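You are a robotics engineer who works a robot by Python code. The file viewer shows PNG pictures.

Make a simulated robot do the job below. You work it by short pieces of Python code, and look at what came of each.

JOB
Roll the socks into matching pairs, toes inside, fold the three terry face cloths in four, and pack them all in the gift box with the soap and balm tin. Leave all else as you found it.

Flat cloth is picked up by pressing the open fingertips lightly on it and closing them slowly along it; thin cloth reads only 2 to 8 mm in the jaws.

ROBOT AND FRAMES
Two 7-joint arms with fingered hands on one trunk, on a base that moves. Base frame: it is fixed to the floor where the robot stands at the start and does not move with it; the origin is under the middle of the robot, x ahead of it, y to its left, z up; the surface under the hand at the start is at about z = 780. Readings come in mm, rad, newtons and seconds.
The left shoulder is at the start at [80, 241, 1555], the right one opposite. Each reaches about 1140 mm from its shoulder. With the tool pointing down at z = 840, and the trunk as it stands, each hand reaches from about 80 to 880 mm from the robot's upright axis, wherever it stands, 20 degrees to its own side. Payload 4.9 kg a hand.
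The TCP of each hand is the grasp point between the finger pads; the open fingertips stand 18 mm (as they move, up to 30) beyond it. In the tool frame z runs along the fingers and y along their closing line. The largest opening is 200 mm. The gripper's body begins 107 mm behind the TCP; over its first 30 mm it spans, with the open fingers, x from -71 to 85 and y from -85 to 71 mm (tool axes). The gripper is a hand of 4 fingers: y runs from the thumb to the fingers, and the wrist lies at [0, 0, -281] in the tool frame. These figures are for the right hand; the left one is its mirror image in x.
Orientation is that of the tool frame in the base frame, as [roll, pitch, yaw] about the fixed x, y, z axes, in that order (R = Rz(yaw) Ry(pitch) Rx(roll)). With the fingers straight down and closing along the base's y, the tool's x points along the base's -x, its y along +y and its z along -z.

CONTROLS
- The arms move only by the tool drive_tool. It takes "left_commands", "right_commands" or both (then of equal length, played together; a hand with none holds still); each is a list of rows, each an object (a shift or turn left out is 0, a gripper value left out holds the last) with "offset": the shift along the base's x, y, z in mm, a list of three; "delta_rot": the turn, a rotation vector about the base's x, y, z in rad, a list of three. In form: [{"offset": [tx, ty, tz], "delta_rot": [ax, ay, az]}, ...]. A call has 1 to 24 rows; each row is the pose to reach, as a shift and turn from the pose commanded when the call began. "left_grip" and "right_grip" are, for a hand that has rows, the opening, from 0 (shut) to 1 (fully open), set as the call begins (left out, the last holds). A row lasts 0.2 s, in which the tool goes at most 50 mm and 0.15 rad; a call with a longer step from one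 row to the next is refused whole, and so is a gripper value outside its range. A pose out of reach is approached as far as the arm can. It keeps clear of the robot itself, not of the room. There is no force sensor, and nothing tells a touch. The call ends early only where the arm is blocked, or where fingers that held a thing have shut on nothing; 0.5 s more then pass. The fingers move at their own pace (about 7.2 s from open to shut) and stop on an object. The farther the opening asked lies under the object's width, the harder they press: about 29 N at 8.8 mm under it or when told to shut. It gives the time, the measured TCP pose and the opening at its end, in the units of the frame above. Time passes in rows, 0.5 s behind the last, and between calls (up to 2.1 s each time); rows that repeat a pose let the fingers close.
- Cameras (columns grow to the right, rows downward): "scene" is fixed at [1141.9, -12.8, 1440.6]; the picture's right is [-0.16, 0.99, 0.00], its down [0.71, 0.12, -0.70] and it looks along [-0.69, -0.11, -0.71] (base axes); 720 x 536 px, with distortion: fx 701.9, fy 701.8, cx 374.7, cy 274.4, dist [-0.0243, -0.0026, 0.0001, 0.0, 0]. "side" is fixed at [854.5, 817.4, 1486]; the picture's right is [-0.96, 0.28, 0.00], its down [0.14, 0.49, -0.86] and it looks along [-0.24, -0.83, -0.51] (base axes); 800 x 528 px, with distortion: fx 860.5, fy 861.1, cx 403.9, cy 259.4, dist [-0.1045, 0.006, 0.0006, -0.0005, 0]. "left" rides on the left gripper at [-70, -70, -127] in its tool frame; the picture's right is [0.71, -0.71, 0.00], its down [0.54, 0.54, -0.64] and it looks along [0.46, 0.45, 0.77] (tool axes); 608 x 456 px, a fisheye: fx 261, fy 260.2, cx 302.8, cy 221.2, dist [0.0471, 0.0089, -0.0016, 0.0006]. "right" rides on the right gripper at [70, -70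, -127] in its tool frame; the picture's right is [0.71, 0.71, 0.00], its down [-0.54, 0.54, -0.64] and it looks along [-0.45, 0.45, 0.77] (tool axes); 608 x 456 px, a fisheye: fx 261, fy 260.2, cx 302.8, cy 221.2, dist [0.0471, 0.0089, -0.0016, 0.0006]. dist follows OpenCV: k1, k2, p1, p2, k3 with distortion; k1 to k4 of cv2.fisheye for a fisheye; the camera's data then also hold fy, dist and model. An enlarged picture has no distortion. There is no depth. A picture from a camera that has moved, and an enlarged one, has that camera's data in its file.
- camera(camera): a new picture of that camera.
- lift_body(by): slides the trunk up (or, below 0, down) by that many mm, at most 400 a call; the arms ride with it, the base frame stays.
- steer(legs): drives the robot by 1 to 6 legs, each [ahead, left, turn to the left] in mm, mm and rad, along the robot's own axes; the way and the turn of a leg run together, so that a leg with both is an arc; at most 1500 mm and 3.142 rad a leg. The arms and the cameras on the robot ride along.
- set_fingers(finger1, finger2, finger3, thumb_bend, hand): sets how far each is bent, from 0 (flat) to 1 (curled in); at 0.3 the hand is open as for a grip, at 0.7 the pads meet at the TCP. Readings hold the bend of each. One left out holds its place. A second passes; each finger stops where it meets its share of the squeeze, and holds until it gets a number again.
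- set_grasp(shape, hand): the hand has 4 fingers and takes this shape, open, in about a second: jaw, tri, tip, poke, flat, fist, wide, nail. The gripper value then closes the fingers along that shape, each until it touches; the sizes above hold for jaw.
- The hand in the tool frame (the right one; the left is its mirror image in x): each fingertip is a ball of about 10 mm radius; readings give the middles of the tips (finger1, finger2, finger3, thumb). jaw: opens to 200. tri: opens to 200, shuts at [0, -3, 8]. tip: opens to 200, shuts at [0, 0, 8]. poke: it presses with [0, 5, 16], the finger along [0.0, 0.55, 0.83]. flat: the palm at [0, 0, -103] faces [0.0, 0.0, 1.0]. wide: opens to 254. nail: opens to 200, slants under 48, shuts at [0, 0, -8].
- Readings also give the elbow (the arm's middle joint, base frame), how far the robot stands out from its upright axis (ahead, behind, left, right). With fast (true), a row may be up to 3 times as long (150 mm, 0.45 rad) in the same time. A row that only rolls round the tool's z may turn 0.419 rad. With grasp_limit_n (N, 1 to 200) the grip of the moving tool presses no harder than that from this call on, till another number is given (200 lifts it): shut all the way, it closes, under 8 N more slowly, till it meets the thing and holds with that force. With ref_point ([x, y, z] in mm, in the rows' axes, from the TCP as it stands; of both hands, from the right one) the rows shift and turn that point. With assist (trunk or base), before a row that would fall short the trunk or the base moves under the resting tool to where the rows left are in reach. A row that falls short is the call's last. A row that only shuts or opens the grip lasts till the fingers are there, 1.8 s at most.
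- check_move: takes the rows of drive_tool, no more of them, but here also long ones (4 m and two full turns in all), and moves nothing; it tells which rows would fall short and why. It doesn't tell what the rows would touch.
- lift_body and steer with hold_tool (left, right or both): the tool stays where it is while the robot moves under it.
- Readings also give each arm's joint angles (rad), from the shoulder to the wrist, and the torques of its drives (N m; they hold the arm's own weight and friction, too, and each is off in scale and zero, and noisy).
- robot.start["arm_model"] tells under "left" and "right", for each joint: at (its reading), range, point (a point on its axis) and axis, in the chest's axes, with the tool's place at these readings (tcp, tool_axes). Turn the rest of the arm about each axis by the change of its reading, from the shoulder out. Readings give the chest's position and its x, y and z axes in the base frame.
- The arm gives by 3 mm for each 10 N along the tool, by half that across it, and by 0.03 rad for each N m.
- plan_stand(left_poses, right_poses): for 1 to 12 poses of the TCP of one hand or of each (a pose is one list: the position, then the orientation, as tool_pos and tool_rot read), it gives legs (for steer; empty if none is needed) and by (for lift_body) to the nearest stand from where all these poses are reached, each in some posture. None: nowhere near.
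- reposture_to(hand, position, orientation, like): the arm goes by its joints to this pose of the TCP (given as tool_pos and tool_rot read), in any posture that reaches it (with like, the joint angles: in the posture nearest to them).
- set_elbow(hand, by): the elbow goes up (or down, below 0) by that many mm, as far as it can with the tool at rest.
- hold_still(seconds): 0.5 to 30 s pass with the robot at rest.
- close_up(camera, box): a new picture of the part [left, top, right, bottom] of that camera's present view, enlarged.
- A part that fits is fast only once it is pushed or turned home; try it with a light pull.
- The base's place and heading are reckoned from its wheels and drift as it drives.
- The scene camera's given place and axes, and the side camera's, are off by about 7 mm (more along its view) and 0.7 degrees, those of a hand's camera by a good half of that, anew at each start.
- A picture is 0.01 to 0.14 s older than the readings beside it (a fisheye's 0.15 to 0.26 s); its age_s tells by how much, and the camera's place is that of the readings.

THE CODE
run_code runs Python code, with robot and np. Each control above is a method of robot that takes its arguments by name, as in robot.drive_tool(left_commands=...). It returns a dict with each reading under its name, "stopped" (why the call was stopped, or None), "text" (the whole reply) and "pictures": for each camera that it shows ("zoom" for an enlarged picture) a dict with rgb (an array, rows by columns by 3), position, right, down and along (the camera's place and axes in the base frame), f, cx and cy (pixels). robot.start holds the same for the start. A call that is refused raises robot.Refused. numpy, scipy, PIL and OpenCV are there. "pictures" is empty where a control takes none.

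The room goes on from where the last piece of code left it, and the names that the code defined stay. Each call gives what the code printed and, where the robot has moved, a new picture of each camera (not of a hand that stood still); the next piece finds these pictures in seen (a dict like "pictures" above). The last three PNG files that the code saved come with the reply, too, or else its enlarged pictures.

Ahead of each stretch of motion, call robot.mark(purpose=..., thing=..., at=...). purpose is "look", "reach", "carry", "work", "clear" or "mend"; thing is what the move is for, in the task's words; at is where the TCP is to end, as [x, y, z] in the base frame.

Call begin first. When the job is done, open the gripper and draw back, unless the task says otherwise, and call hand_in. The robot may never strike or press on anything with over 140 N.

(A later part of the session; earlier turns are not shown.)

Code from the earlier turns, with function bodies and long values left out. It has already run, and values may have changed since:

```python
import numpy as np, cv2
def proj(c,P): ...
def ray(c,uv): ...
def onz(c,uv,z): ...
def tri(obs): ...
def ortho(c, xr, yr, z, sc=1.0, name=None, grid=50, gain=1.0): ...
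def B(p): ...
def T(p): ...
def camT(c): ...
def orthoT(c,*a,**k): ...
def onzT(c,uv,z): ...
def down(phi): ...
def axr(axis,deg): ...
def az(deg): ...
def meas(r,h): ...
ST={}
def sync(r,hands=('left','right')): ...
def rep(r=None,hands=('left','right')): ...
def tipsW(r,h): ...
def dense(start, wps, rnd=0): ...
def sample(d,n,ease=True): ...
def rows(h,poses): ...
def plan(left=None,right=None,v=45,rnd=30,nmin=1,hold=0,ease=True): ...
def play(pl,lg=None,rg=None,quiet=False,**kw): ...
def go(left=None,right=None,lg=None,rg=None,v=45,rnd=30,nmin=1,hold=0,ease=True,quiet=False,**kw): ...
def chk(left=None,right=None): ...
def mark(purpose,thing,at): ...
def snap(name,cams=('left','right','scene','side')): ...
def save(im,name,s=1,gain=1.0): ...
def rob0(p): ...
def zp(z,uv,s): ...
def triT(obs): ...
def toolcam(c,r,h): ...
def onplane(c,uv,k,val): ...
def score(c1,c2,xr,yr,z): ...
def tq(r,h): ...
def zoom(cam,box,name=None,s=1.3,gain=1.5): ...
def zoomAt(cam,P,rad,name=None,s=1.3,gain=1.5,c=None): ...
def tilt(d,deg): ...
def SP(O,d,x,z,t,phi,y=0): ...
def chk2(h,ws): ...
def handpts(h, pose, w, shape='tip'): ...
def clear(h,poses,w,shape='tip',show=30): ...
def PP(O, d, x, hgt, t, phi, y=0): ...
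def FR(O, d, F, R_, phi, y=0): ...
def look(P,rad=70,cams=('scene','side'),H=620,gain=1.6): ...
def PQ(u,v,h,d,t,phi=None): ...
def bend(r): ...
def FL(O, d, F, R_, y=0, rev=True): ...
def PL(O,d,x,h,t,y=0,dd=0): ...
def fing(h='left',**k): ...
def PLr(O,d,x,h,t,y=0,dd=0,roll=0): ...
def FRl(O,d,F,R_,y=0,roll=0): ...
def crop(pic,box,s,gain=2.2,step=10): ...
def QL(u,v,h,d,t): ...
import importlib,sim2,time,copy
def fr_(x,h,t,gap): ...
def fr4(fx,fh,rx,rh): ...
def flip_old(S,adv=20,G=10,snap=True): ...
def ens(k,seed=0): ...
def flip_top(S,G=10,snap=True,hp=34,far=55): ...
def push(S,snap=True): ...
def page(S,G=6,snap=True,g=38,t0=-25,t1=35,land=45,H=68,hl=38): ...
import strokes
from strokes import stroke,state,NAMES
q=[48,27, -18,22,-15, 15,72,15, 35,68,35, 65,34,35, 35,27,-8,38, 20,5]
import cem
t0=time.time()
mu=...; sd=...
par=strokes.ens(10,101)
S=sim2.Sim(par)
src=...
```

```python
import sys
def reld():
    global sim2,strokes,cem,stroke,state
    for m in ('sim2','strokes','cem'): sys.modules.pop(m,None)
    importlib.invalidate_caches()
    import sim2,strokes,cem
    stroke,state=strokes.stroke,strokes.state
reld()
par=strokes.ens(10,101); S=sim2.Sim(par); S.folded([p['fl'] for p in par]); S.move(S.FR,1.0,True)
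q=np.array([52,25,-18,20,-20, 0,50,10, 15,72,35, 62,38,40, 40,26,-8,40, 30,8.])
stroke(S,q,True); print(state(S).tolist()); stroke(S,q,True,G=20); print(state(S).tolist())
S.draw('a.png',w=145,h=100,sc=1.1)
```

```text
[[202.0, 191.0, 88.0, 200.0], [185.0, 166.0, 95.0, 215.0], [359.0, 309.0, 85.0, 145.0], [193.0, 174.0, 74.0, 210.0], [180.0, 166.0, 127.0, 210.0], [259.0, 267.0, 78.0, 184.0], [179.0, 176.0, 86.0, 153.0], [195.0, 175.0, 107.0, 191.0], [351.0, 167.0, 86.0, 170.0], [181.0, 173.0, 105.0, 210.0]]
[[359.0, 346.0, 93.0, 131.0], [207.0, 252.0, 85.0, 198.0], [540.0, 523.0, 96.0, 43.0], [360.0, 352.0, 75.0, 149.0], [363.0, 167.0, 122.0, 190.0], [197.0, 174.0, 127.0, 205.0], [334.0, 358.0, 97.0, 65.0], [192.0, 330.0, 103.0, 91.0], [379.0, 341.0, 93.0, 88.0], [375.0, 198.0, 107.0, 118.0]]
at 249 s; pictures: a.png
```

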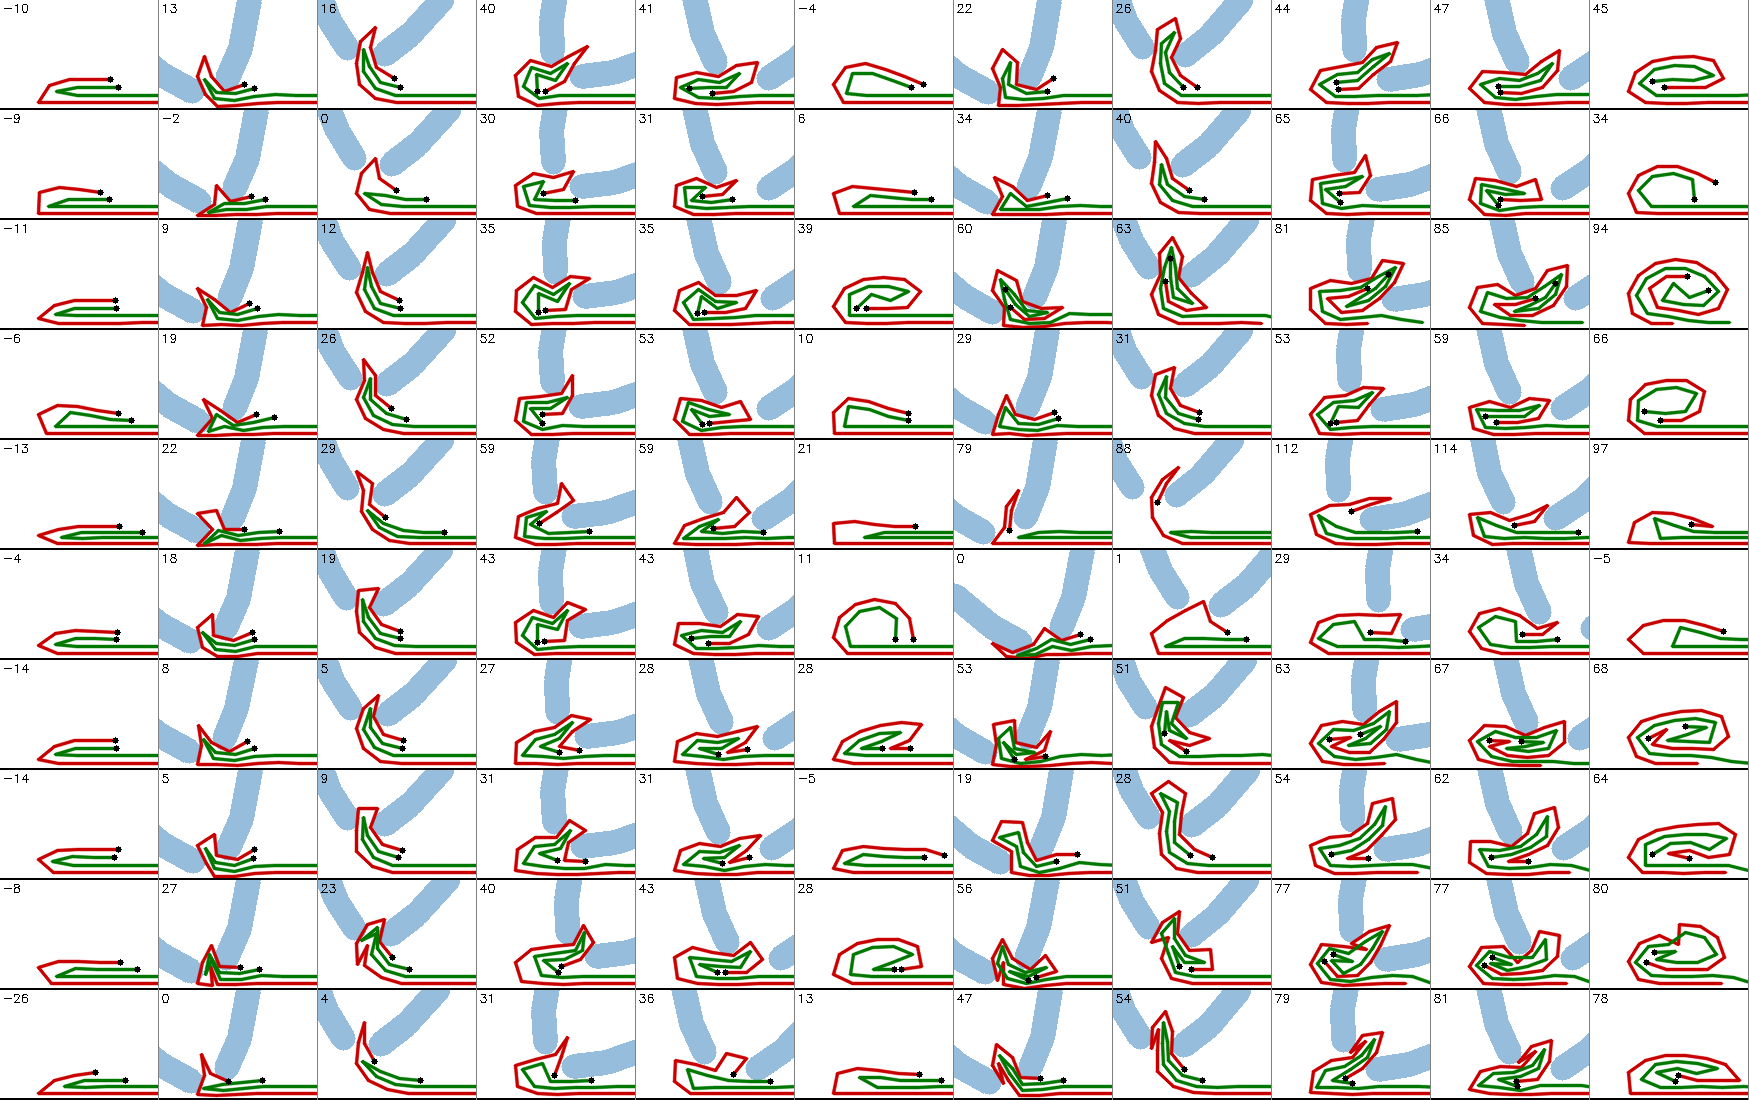

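```python
def poly(P,n=17):
    P=np.array(P,float); s=np.r_[0,np.cumsum(np.linalg.norm(np.diff(P,axis=0),axis=1))]; t=np.linspace(0,s[-1],n)
    return np.stack([np.interp(t,s,P[:,k]) for k in (0,1)],1)*1e-3,s[-1]
def now_state(par,seed=0):
    g=np.random.default_rng(seed); S=sim2.Sim(par); S.l0=np.array([[296/16],[250/16]])*1e-3
    for b,p in enumerate(par):
        r=p['r']; d=g.uniform(-6,6)
        o,Lo=poly([(74+d,5*r),(98,5*r+1),(104,30),(62,42),(20,36),(0,16),(8,r),(140+d,r)])
        i,Li=poly([(56,25),(36,24),(36,5*r),(66,5*r),(76,24),(66,34),(32,31),(18,19),(27,3*r),(130,3*r)])
        S.X[b,:17]=o; S.X[b,17:34]=i
    for k in range(40): S.block(); S.V*=0.0
    S.move(S.FR,1.0,True); return S
par=strokes.ens(40,7); S=now_state(par); st=state(S); print(st.tolist())
good=[b for b in range(40) if st[b,0]>250 and st[b,1]>300 and 90<st[b,2]<120]; print(len(good))
pool=([par[b] for b in good],S.X[good].copy()); L0=S.l0
S=sim2.Sim(pool[0][:10]); S.l0=L0; S.X=pool[1][:10].copy(); S.frames=[S.X.copy()]
q=np.array([44,30,-20,22,-15, 5,55,10, 35,72,30, 85,42,35, 42,26,-8,42, 30,8.])
stroke(S,q,True,G=16); print(state(S).tolist()); S.draw('a.png',w=200,h=100,sc=1.2)
```

```text
[[222.0, 361.0, 108.0, 170.0], [359.0, 529.0, 109.0, 133.0], [359.0, 526.0, 108.0, 133.0], [359.0, 524.0, 108.0, 133.0], [197.0, 360.0, 114.0, 170.0], [360.0, 537.0, 114.0, 146.0], [360.0, 530.0, 107.0, 139.0], [198.0, 360.0, 117.0, 170.0], [359.0, 529.0, 104.0, 147.0], [360.0, 515.0, 108.0, 152.0], [199.0, 360.0, 113.0, 170.0], [198.0, 360.0, 121.0, 169.0], [359.0, 538.0, 114.0, 143.0], [220.0, 361.0, 106.0, 170.0], [195.0, 360.0, 119.0, 170.0], [205.0, 360.0, 118.0, 170.0], [268.0, 422.0, 103.0, 165.0], [360.0, 535.0, 109.0, 135.0], [222.0, 361.0, 104.0, 174.0], [360.0, 535.0, 110.0, 134.0], [216.0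, 361.0, 113.0, 169.0], [359.0, 528.0, 109.0, 133.0], [360.0, 533.0, 112.0, 139.0], [360.0, 537.0, 114.0, 141.0], [359.0, 533.0, 112.0, 139.0], [360.0, 534.0, 109.0, 133.0], [360.0, 532.0, 109.0, 151.0], [197.0, 360.0, 113.0, 171.0], [359.0, 534.0, 113.0, 141.0], [360.0, 513.0, 109.0, 151.0], [359.0, 530.0, 111.0, 139.0], [201.0, 360.0, 116.0, 170.0], [347.0, 485.0, 102.0, 145.0], [196.0, 360.0, 115.0, 170.0], [200.0, 360.0, 116.0, 170.0], [360.0, 514.0, 108.0, 149.0], [359.0, 531.0, 110.0, 135.0], [359.0, 538.0, 114.0, 144.0], [199.0, 360.0, 113.0, 172.0], [206.0, 360.0, 106.0, 184.0]]
24
[[357.0, 662.0, 114.0, 83.0], [365.0, 712.0, 96.0, 83.0], [359.0, 541.0, 121.0, 75.0], [359.0, 557.0, 119.0, 111.0], [360.0, 523.0, 111.0, 131.0], [359.0, 360.0, 114.0, 133.0], [359.0, 536.0, 118.0, 130.0], [359.0, 552.0, 117.0, 113.0], [185.0, 559.0, 93.0, 93.0], [358.0, 557.0, 114.0, 104.0]]
at 249 s; pictures: a.png
```

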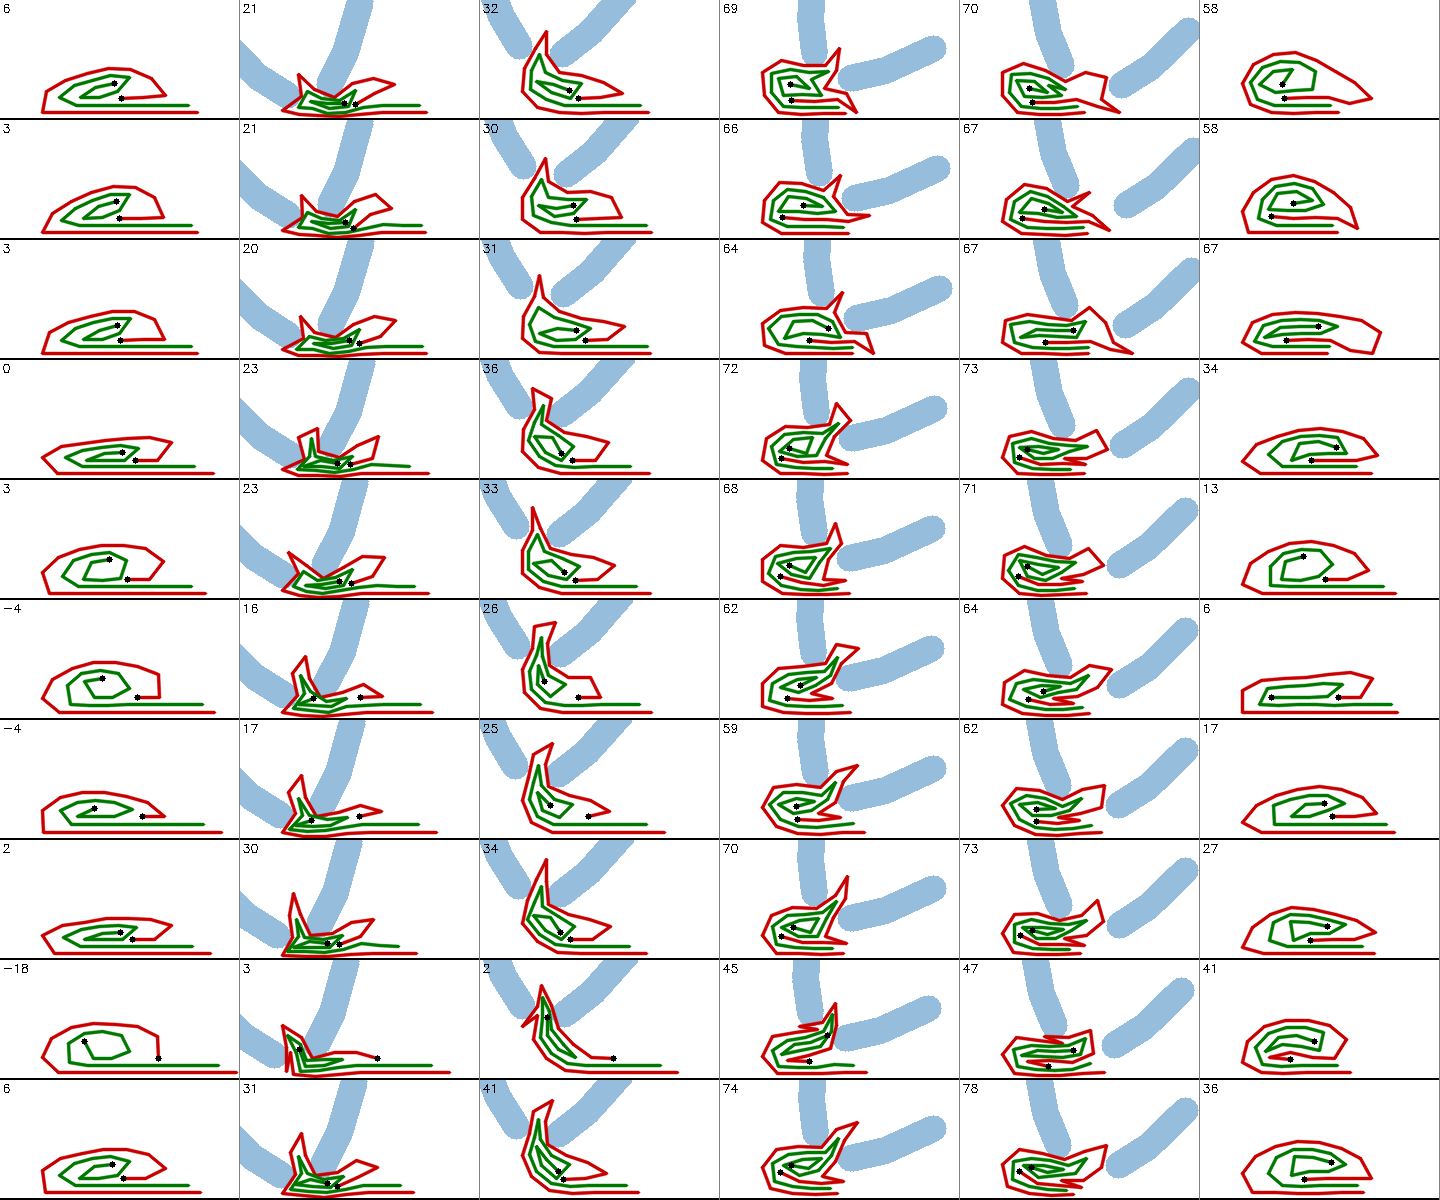

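```python
from strokes import fr_,fr4
def aboutR(rx,rh,t,gap):
    t=np.radians(t); d=gap+20
    return fr4(rx+d*np.cos(t),rh-d*np.sin(t),rx,rh)
def ski(S,q,snap=False,G=12):
    q=np.broadcast_to(q,(S.B,14)); x1,h1,t1, r2,rh2,f2, r3,rh3,f3, r4,rh4, rh5, rh6,gp=q.T
    e=S.ext(); a=e[:,0]+np.array([p['ea'] for p in S.par]); b=e[:,1]+np.array([p['eb'] for p in S.par])
    S.jump(fr4(b+10,82,a-12,72)); S.move(fr4(b+10,22,a-12,11.8),0.35)
    S.move(fr4(b+6,22,a+18,12.5),0.5); S.move(fr4(b+2,22,b-18-G,15),0.5,snap); S.grip()
    x=b-14
    S.move(fr_(x+x1/3,(h1+22)/2+4,t1*0.3,G),0.3); S.move(fr_(x+x1,h1,t1,G),0.5,snap); S.grip(False)
    S.move(fr4(x+f2,25,x+r2,rh2),0.6,snap); S.move(fr4(x+f3,27,x+r3,rh3),0.6,snap)
    S.move(aboutR(x+(r3+r4)/2,(rh3+rh4)/2,-20,(f3-r3-20+gp)/2),0.5); S.move(aboutR(x+r4,rh4,-48,gp),0.5,snap)
    S.move(aboutR(x+r4+70,rh5,-52,gp),0.9,snap); S.move(aboutR(x+r4+140,rh6,-56,gp),0.9,snap); S.move(S.FR+[0,60,0,60],0.5); S.move(S.FR,0.6,snap)
par=strokes.ens(10,101,fl=(76,90)); S=sim2.Sim(par); S.folded([p['fl'] for p in par]); S.move(S.FR,1.0,True)
qs=np.array([25,38,48, 28,44,62, 42,38,100, 50,36, 42,50,20.])
ski(S,qs,True); print(state(S).tolist()); S.draw('a.png',w=160,h=100,sc=1.2)
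```

```text
[[180.0, 171.0, 137.0, 160.0], [194.0, 173.0, 152.0, 137.0], [-14.0, 360.0, 98.0, 94.0], [171.0, 341.0, 121.0, 191.0], [359.0, 341.0, 99.0, 166.0], [180.0, 168.0, 94.0, 209.0], [187.0, 174.0, 103.0, 190.0], [220.0, 203.0, 121.0, 40.0], [-0.0, 361.0, 144.0, 89.0], [180.0, 360.0, 140.0, 151.0]]
at 249 s; pictures: a.png
```

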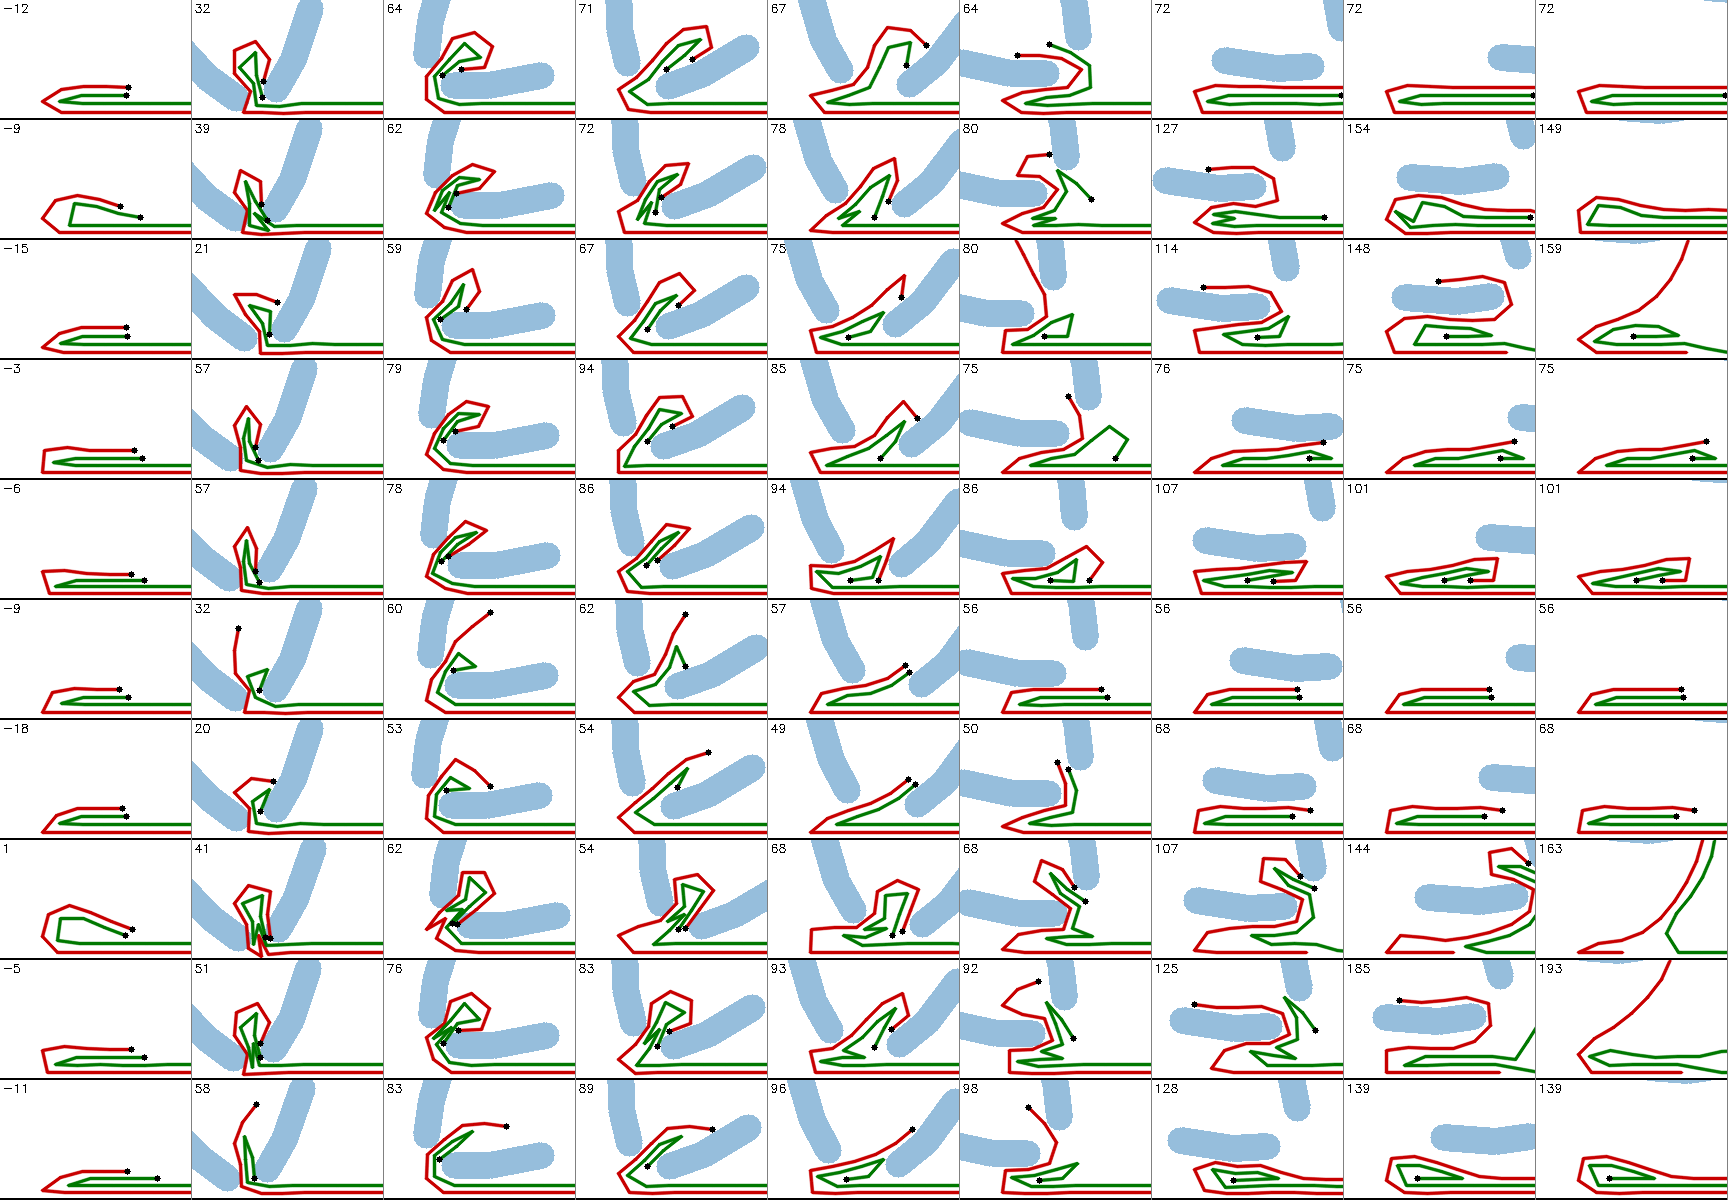

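```python
open('combo.py','w').write('''
import numpy as np, sim2
from strokes import *
def aboutR(rx,rh,t,gap):
    t=np.radians(t); d=gap+20
    return fr4(rx+d*np.cos(t),rh-d*np.sin(t),rx,rh)
#            g  hF  x1  t1  x2 h2 t2 x3 h3 t3 x4 h4 t4 fx fh rx rh  r5 h5 r6 h6 L  h7 t7
MU=np.array([52,25,-19,-20, 0,55,10,15,75,35,58,38,40,42,26,-8,40,  2,40,14,38,120,50,-55.])
SD=np.array([6, 2, 3,  6,   8, 8,10,10, 8, 8, 8, 4, 6, 7, 3, 6, 4,  8, 4,10, 4, 20, 5, 4.])
LO=np.array([38,21,-28,-35,-20,35,-20,-10,45,0,20,30,10,20,23,-30,32,-25,32,-25,32,40,36,-62.]); HI=np.array([70,32,-16,0,40,100,50,70,100,52,100,55,52,70,45,10,55,40,55,60,55,170,66,-40.])
def combo(S,q,snap=False,G=14):
    q=np.broadcast_to(q,(S.B,len(MU))); g,hF,x1,t1,x2,h2,t2,x3,h3,t3,x4,h4,t4,fx,fh,rx,rh,r5,h5,r6,h6,L,h7,t7=q.T
    e=S.ext(); a=e[:,0]+np.array([p['ea'] for p in S.par])
    S.jump(fr4(a+g,hF+60,a-12,72)); S.move(fr4(a+g,hF,a-12,11.5),0.3)
    h1=11.5+(10+G/2)*np.abs(np.sin(np.radians(t1)))+2; p=a+g+x1
    S.move(fr_(p,h1,t1,G),0.6,snap); S.grip()
    S.move(fr_(p+x2,h2,t2,G),0.4); S.move(fr_(p+x3,h3,t3,G),0.4,snap); x=p+x4; S.move(fr_(x,h4,t4,G),0.5,snap); S.grip(False)
    S.move(fr4(x+fx,fh,x+rx,rh),0.5,snap); gp=fx-rx-20
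    S.move(aboutR(x+r5,h5,-15,gp),0.4); S.move(aboutR(x+r6,h6,-46,gp),0.4,snap)
    S.move(aboutR(x+r6+L/2,(h6+h7)/2,(t7-46)/2,gp),0.6,snap); S.move(aboutR(x+r6+L,h7,t7,gp),0.6,snap); S.move(S.FR+[0,70,0,70],0.4); S.move(S.FR,0.7,snap)
def score(S):
    s=state(S); t=np.clip(s[:,:2],170,650); hi=S.X[:,:2*S.n,1].max(1)>0.075
    return np.nan_to_num(np.where(hi,-0.5,(0.6*t.min(1)+0.4*t.mean(1)-180)/180-0.008*(s[:,2]-80)+(t.min(1)>320)*0.004*(s[:,3]-100)),nan=-1)
def gen(mu,sd,seed,P=18,K=8):
    g=np.random.default_rng(seed); Q=np.clip(mu+sd*g.normal(size=(P,len(mu))),LO,HI); Q[0]=mu
    par=ens(K,seed,fl=(76,88)); 
    for p in par: p['off']=p['off']*0.6
    S0=sim2.Sim(par); S0.folded([p['fl'] for p in par]); S0.move(S0.FR,0.7)
    S=sim2.Sim(par*P); S.X=np.tile(S0.X,(P,1,1)); combo(S,np.repeat(Q,K,0))
    sc=score(S).reshape(P,K).mean(1); o=np.argsort(-sc)[:5]; w=np.log(5.5)-np.log(np.arange(1,6)); w/=w.sum()
    return 0.25*mu+0.75*(w@Q[o]), np.maximum(0.85*sd+0.15*np.sqrt(w@(Q[o]-mu)**2),0.35*SD), sc
''')
importlib.invalidate_caches(); import combo
mu=combo.MU.copy(); sd=combo.SD.copy(); t0=time.time()
for it in range(12):
    mu,sd,sc=combo.gen(mu,sd,it); print(it,round(time.time()-t0),sc[0].round(2),sc.mean().round(2),sc.max().round(2))
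print(mu.round(0).tolist())
def showc(mu,seed=101):
    par=strokes.ens(10,seed,fl=(76,88))
    for p in par: p['off']*=0.6
    S=sim2.Sim(par); S.folded([p['fl'] for p in par]); S.move(S.FR,1.0,True); combo.combo(S,mu,True); print(state(S).tolist()); S.draw('a.png',w=160,h=100,sc=1.2); return S
S=showc(mu)
```

```text
0 13 -0.36 -0.25 0.26
1 26 -0.12 -0.09 0.46
2 39 0.55 0.19 0.75
3 52 0.43 0.33 0.59
4 64 0.18 0.2 0.54
5 77 0.27 0.17 0.6
6 89 0.42 0.26 0.56
7 102 0.46 0.28 0.59
8 115 0.34 0.09 0.49
9 128 0.62 0.48 0.66
10 142 0.76 0.58 0.8
11 155 0.59 0.33 0.62
[62.0, 25.0, -19.0, -15.0, -10.0, 54.0, 22.0, 1.0, 79.0, 28.0, 74.0, 40.0, 45.0, 41.0, 24.0, -11.0, 39.0, 16.0, 44.0, 8.0, 37.0, 121.0, 49.0, -53.0]
[[180.0, 166.0, 76.0, 228.0], [360.0, 333.0, 109.0, 111.0], [373.0, 198.0, 131.0, 65.0], [359.0, 347.0, 94.0, 157.0], [360.0, 167.0, 84.0, 153.0], [180.0, 167.0, 76.0, 228.0], [358.0, 354.0, 112.0, 86.0], [361.0, 353.0, 158.0, 40.0], [360.0, 333.0, 109.0, 133.0], [359.0, 347.0, 118.0, 95.0]]
at 249 s; pictures: a.png
```

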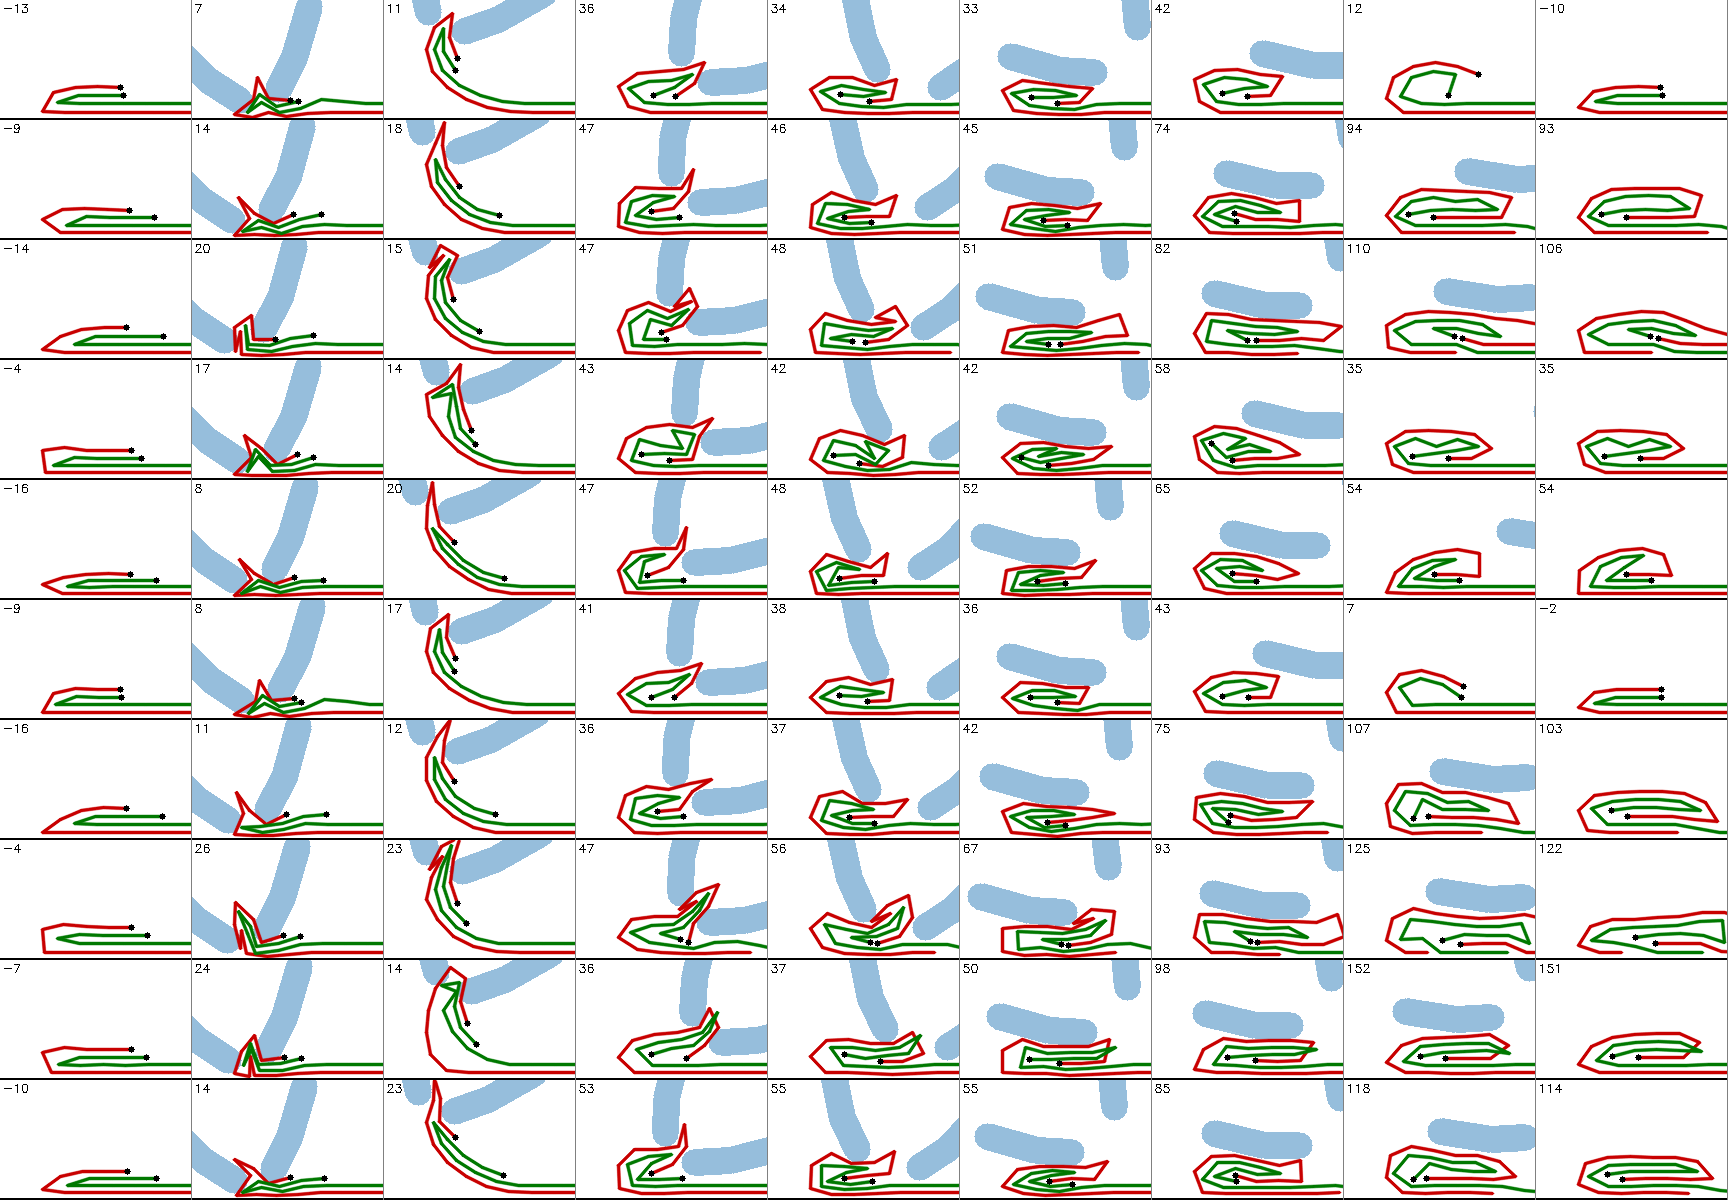

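```python
Oq=np.array([651,259.]); cx=Oq-27*az(112)[:2]+35*az(22)[:2]; print(cx)
pc=(np.array([cx[0],cx[1],799.6]),down(-158)); up=(pc[0]+[-2,6,62],down(-152))
clear('left',[up,pc],74); chk2('left',[up,pc,(np.array([770,20,1130.]),down(-152))])
mark('mend','purple socks',pc[0])
go([up,pc],lg=74/200,v=40,rnd=25)
print(tipsW(ST['r'],'left'))
zoomAt('left',(695,240,795),80,'a.png',s=1.4,gain=2.0);
```

```text
[693.56581293 247.0772667 ]
clear {'table': (1.1, 1, 1)}
left ['every row is in reach']
left pos [693.2 246.9 799.4] err [-0.4 -0.1 -0.2] roterr 0.1 y [-0.93 -0.37  0.  ] z [-0.  0. -1.] w 74.6 tip q [ 1.01  1.15 -2.45  1.83  0.79 -0.96 -1.48]
t 252.4 stopped None base [257. -16.] 0.0 chest z 1555.5
[[638.7 382.6 813. ]
 [649.4 229.4 791.9]
 [747.5 112.1 812. ]
 [736.2 264.3 790.9]]
at 252 s; pictures: scene, left, side, a.png
```

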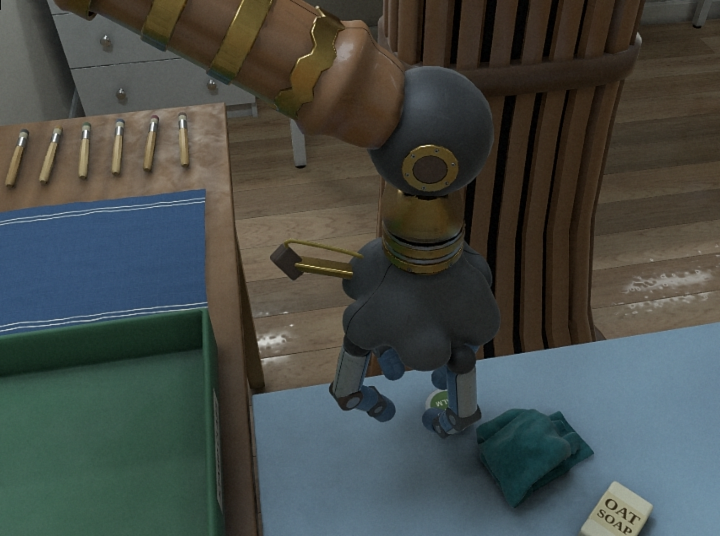

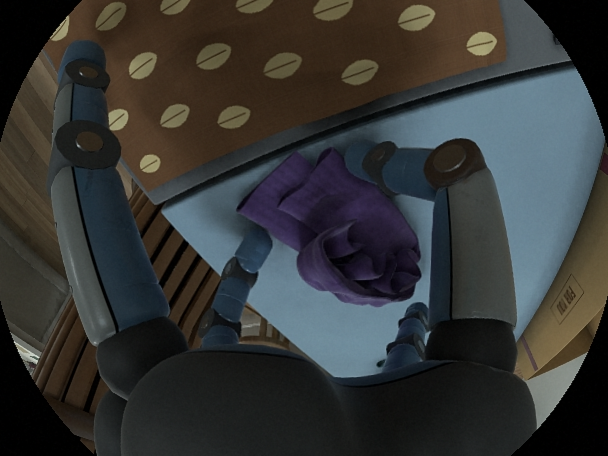

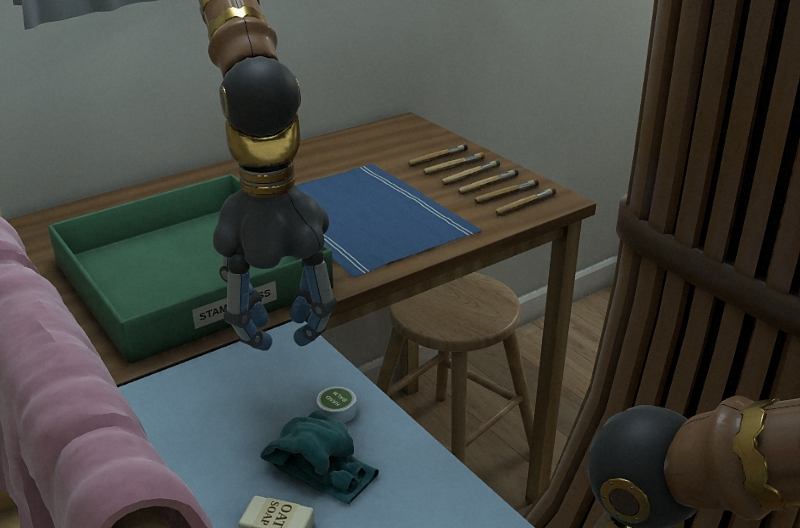

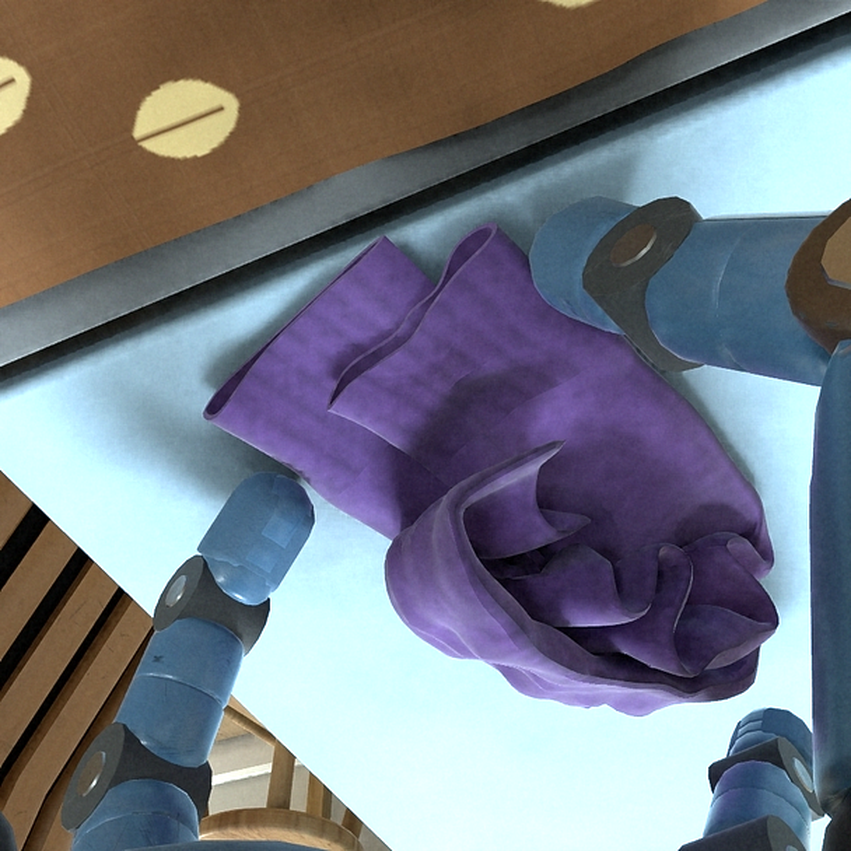

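```python
rep()
p1=(pc[0]+[0,0,0.3],pc[1]); p2=(pc[0]+[0,0,3.5],pc[1])
mark('mend','purple socks',p2[0])
pl={'left':[p1]*11+[(pc[0]+[0,0,1.5],pc[1]),p2,p2,p2]}
play(pl,lg=0,grasp_limit_n=10)
print(tipsW(ST['r'],'left'))
zoomAt('left',(695,240,800),75,'a.png',s=1.4,gain=2.0);
```

```text
left pos [693.2 246.9 799.4] err [-0.4 -0.1 -0.2] roterr 0.1 y [-0.93 -0.37  0.  ] z [-0.  0. -1.] w 74.6 tip q [ 1.01  1.15 -2.45  1.83  0.79 -0.96 -1.48]
right pos [ 699.4 -281.   905.1] err [-0.6 -1.   0.1] roterr 0.4 y [-0.37  0.93  0.01] z [-0.    0.01 -1.  ] w 44.7 jaw q [ 1.    1.34 -2.39  2.06  0.9  -1.01 -0.6 ]
t 252.4 stopped None base [257. -16.] 0.0 chest z 1555.5
left pos [693.  247.3 803.4] err [-0.6  0.3  0.3] roterr 0.2 y [-0.93 -0.38  0.  ] z [-0.  0. -1.] w 0.0 tip q [ 1.01  1.16 -2.45  1.84  0.79 -0.96 -1.48]
t 258.3 stopped None base [257. -16.] 0.0 chest z 1555.4
[[649.4 355.7 797.7]
 [680.5 241.6 793.2]
 [736.7 139.8 796.2]
 [700.2 250.2 793.4]]
at 258 s; pictures: scene, left, side, a.png
```

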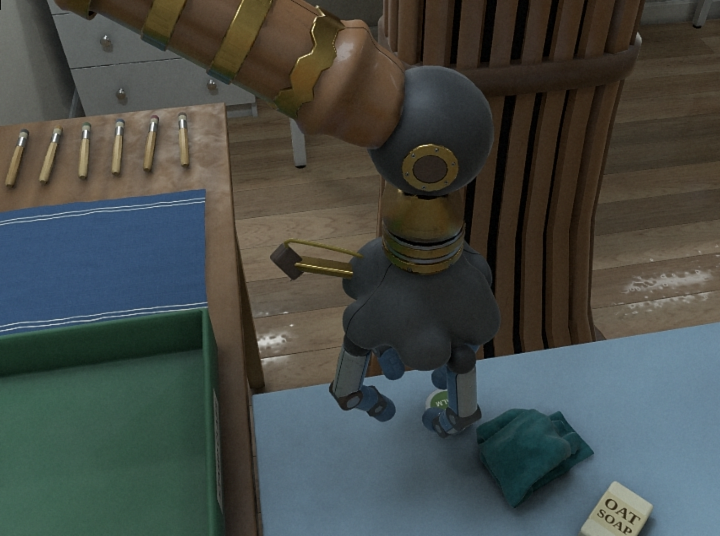

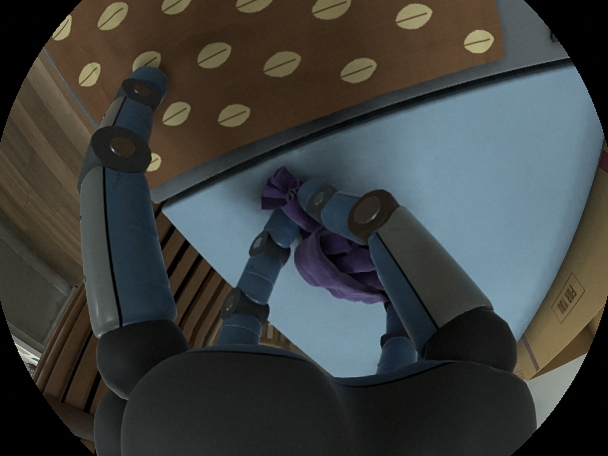

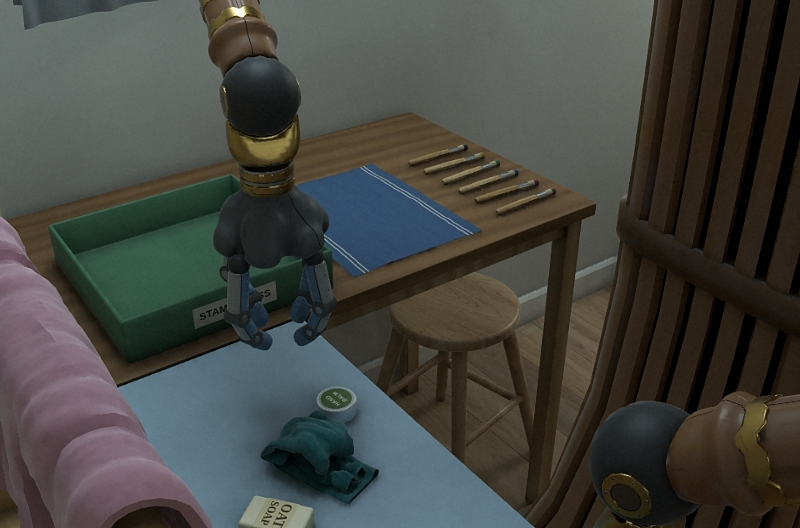

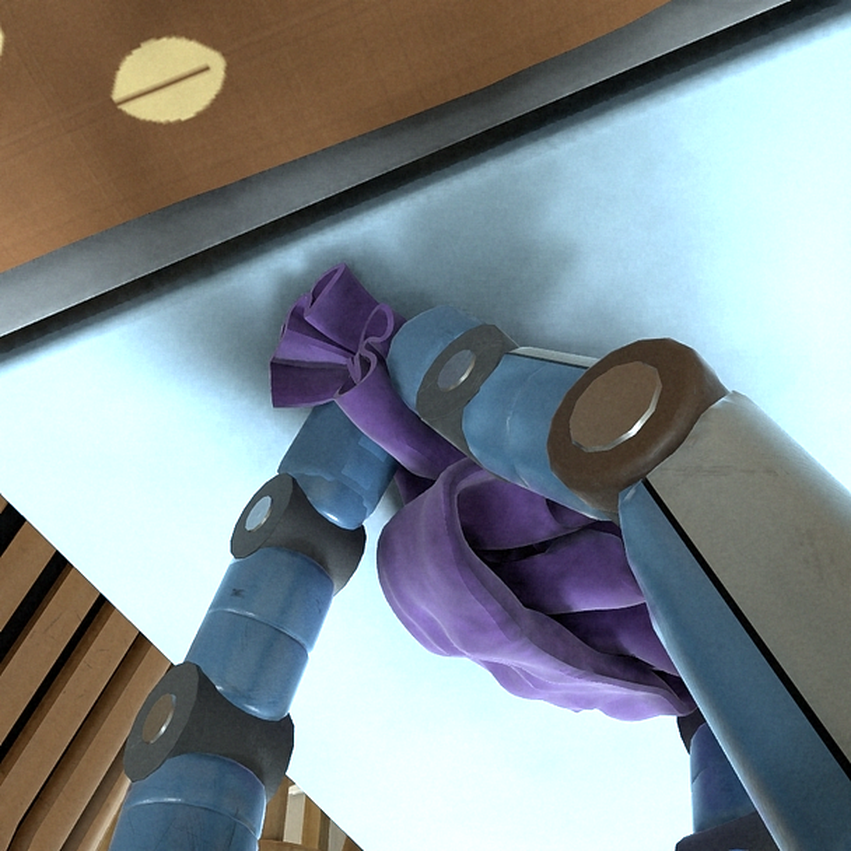

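```python
ws=[(np.array([700,235,880.]),down(-158)),(np.array([745,110,1040.]),down(-156)),(np.array([772,30,1115.]),down(-153))]
chk2('left',ws)
mark('mend','purple socks',ws[-1][0])
go(ws,v=40,rnd=50)
```

```text
left ['every row is in reach']
left pos [ 772.    29.1 1116. ] err [ 0.  -0.9  1. ] roterr 0.1 y [-0.89 -0.46 -0.  ] z [ 0.  0. -1.] w 0.0 tip q [ 0.6   1.38 -1.83  2.11  1.27 -1.45 -1.12]
t 261.1 stopped None base [256. -16.] 0.0 chest z 1555.4
at 261 s; pictures: scene, left, side
```

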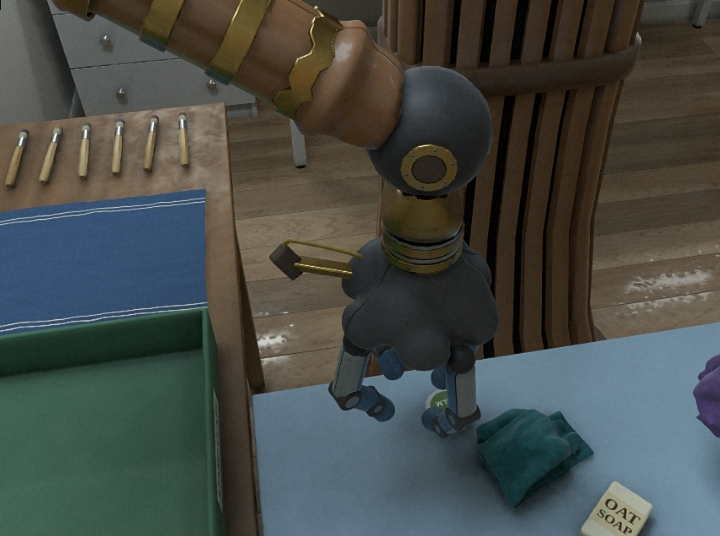

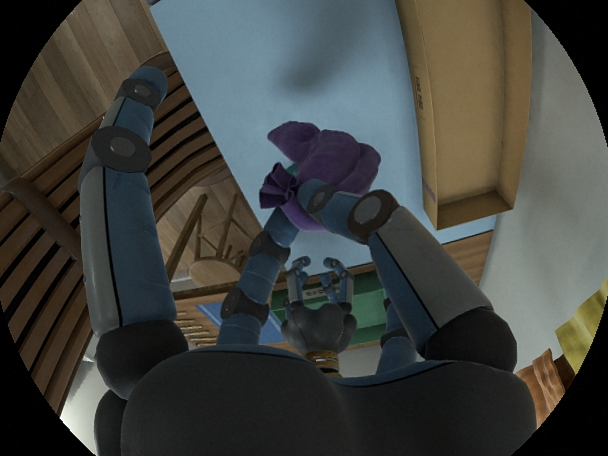

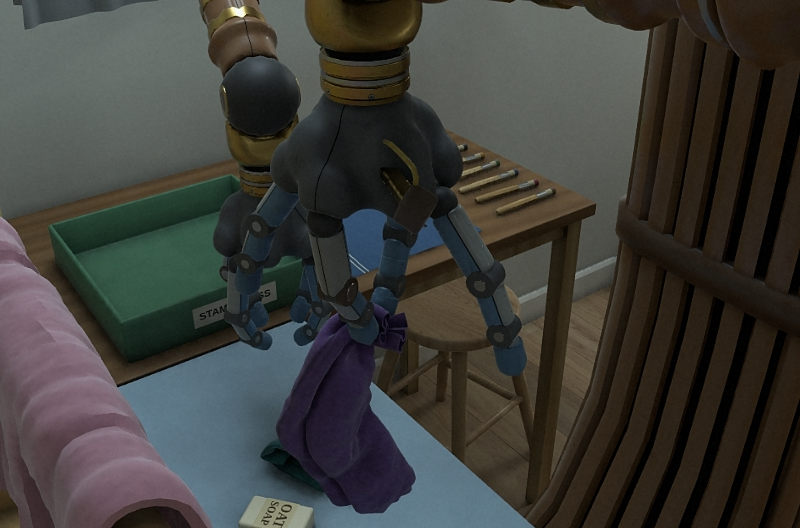

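```python
Ph=snap('h1')
zs=zoom('side',(260,290,460,528),'a.png',s=1.5,gain=2.2)
zc=zoom('scene',(660,320,720,460),'b.png',s=1.2,gain=2.0)
zl=zoom('left',(245,100,405,250),'c.png',s=1.3,gain=2.2)
```

```text
at 264 s; pictures: a.png, b.png, c.png
```

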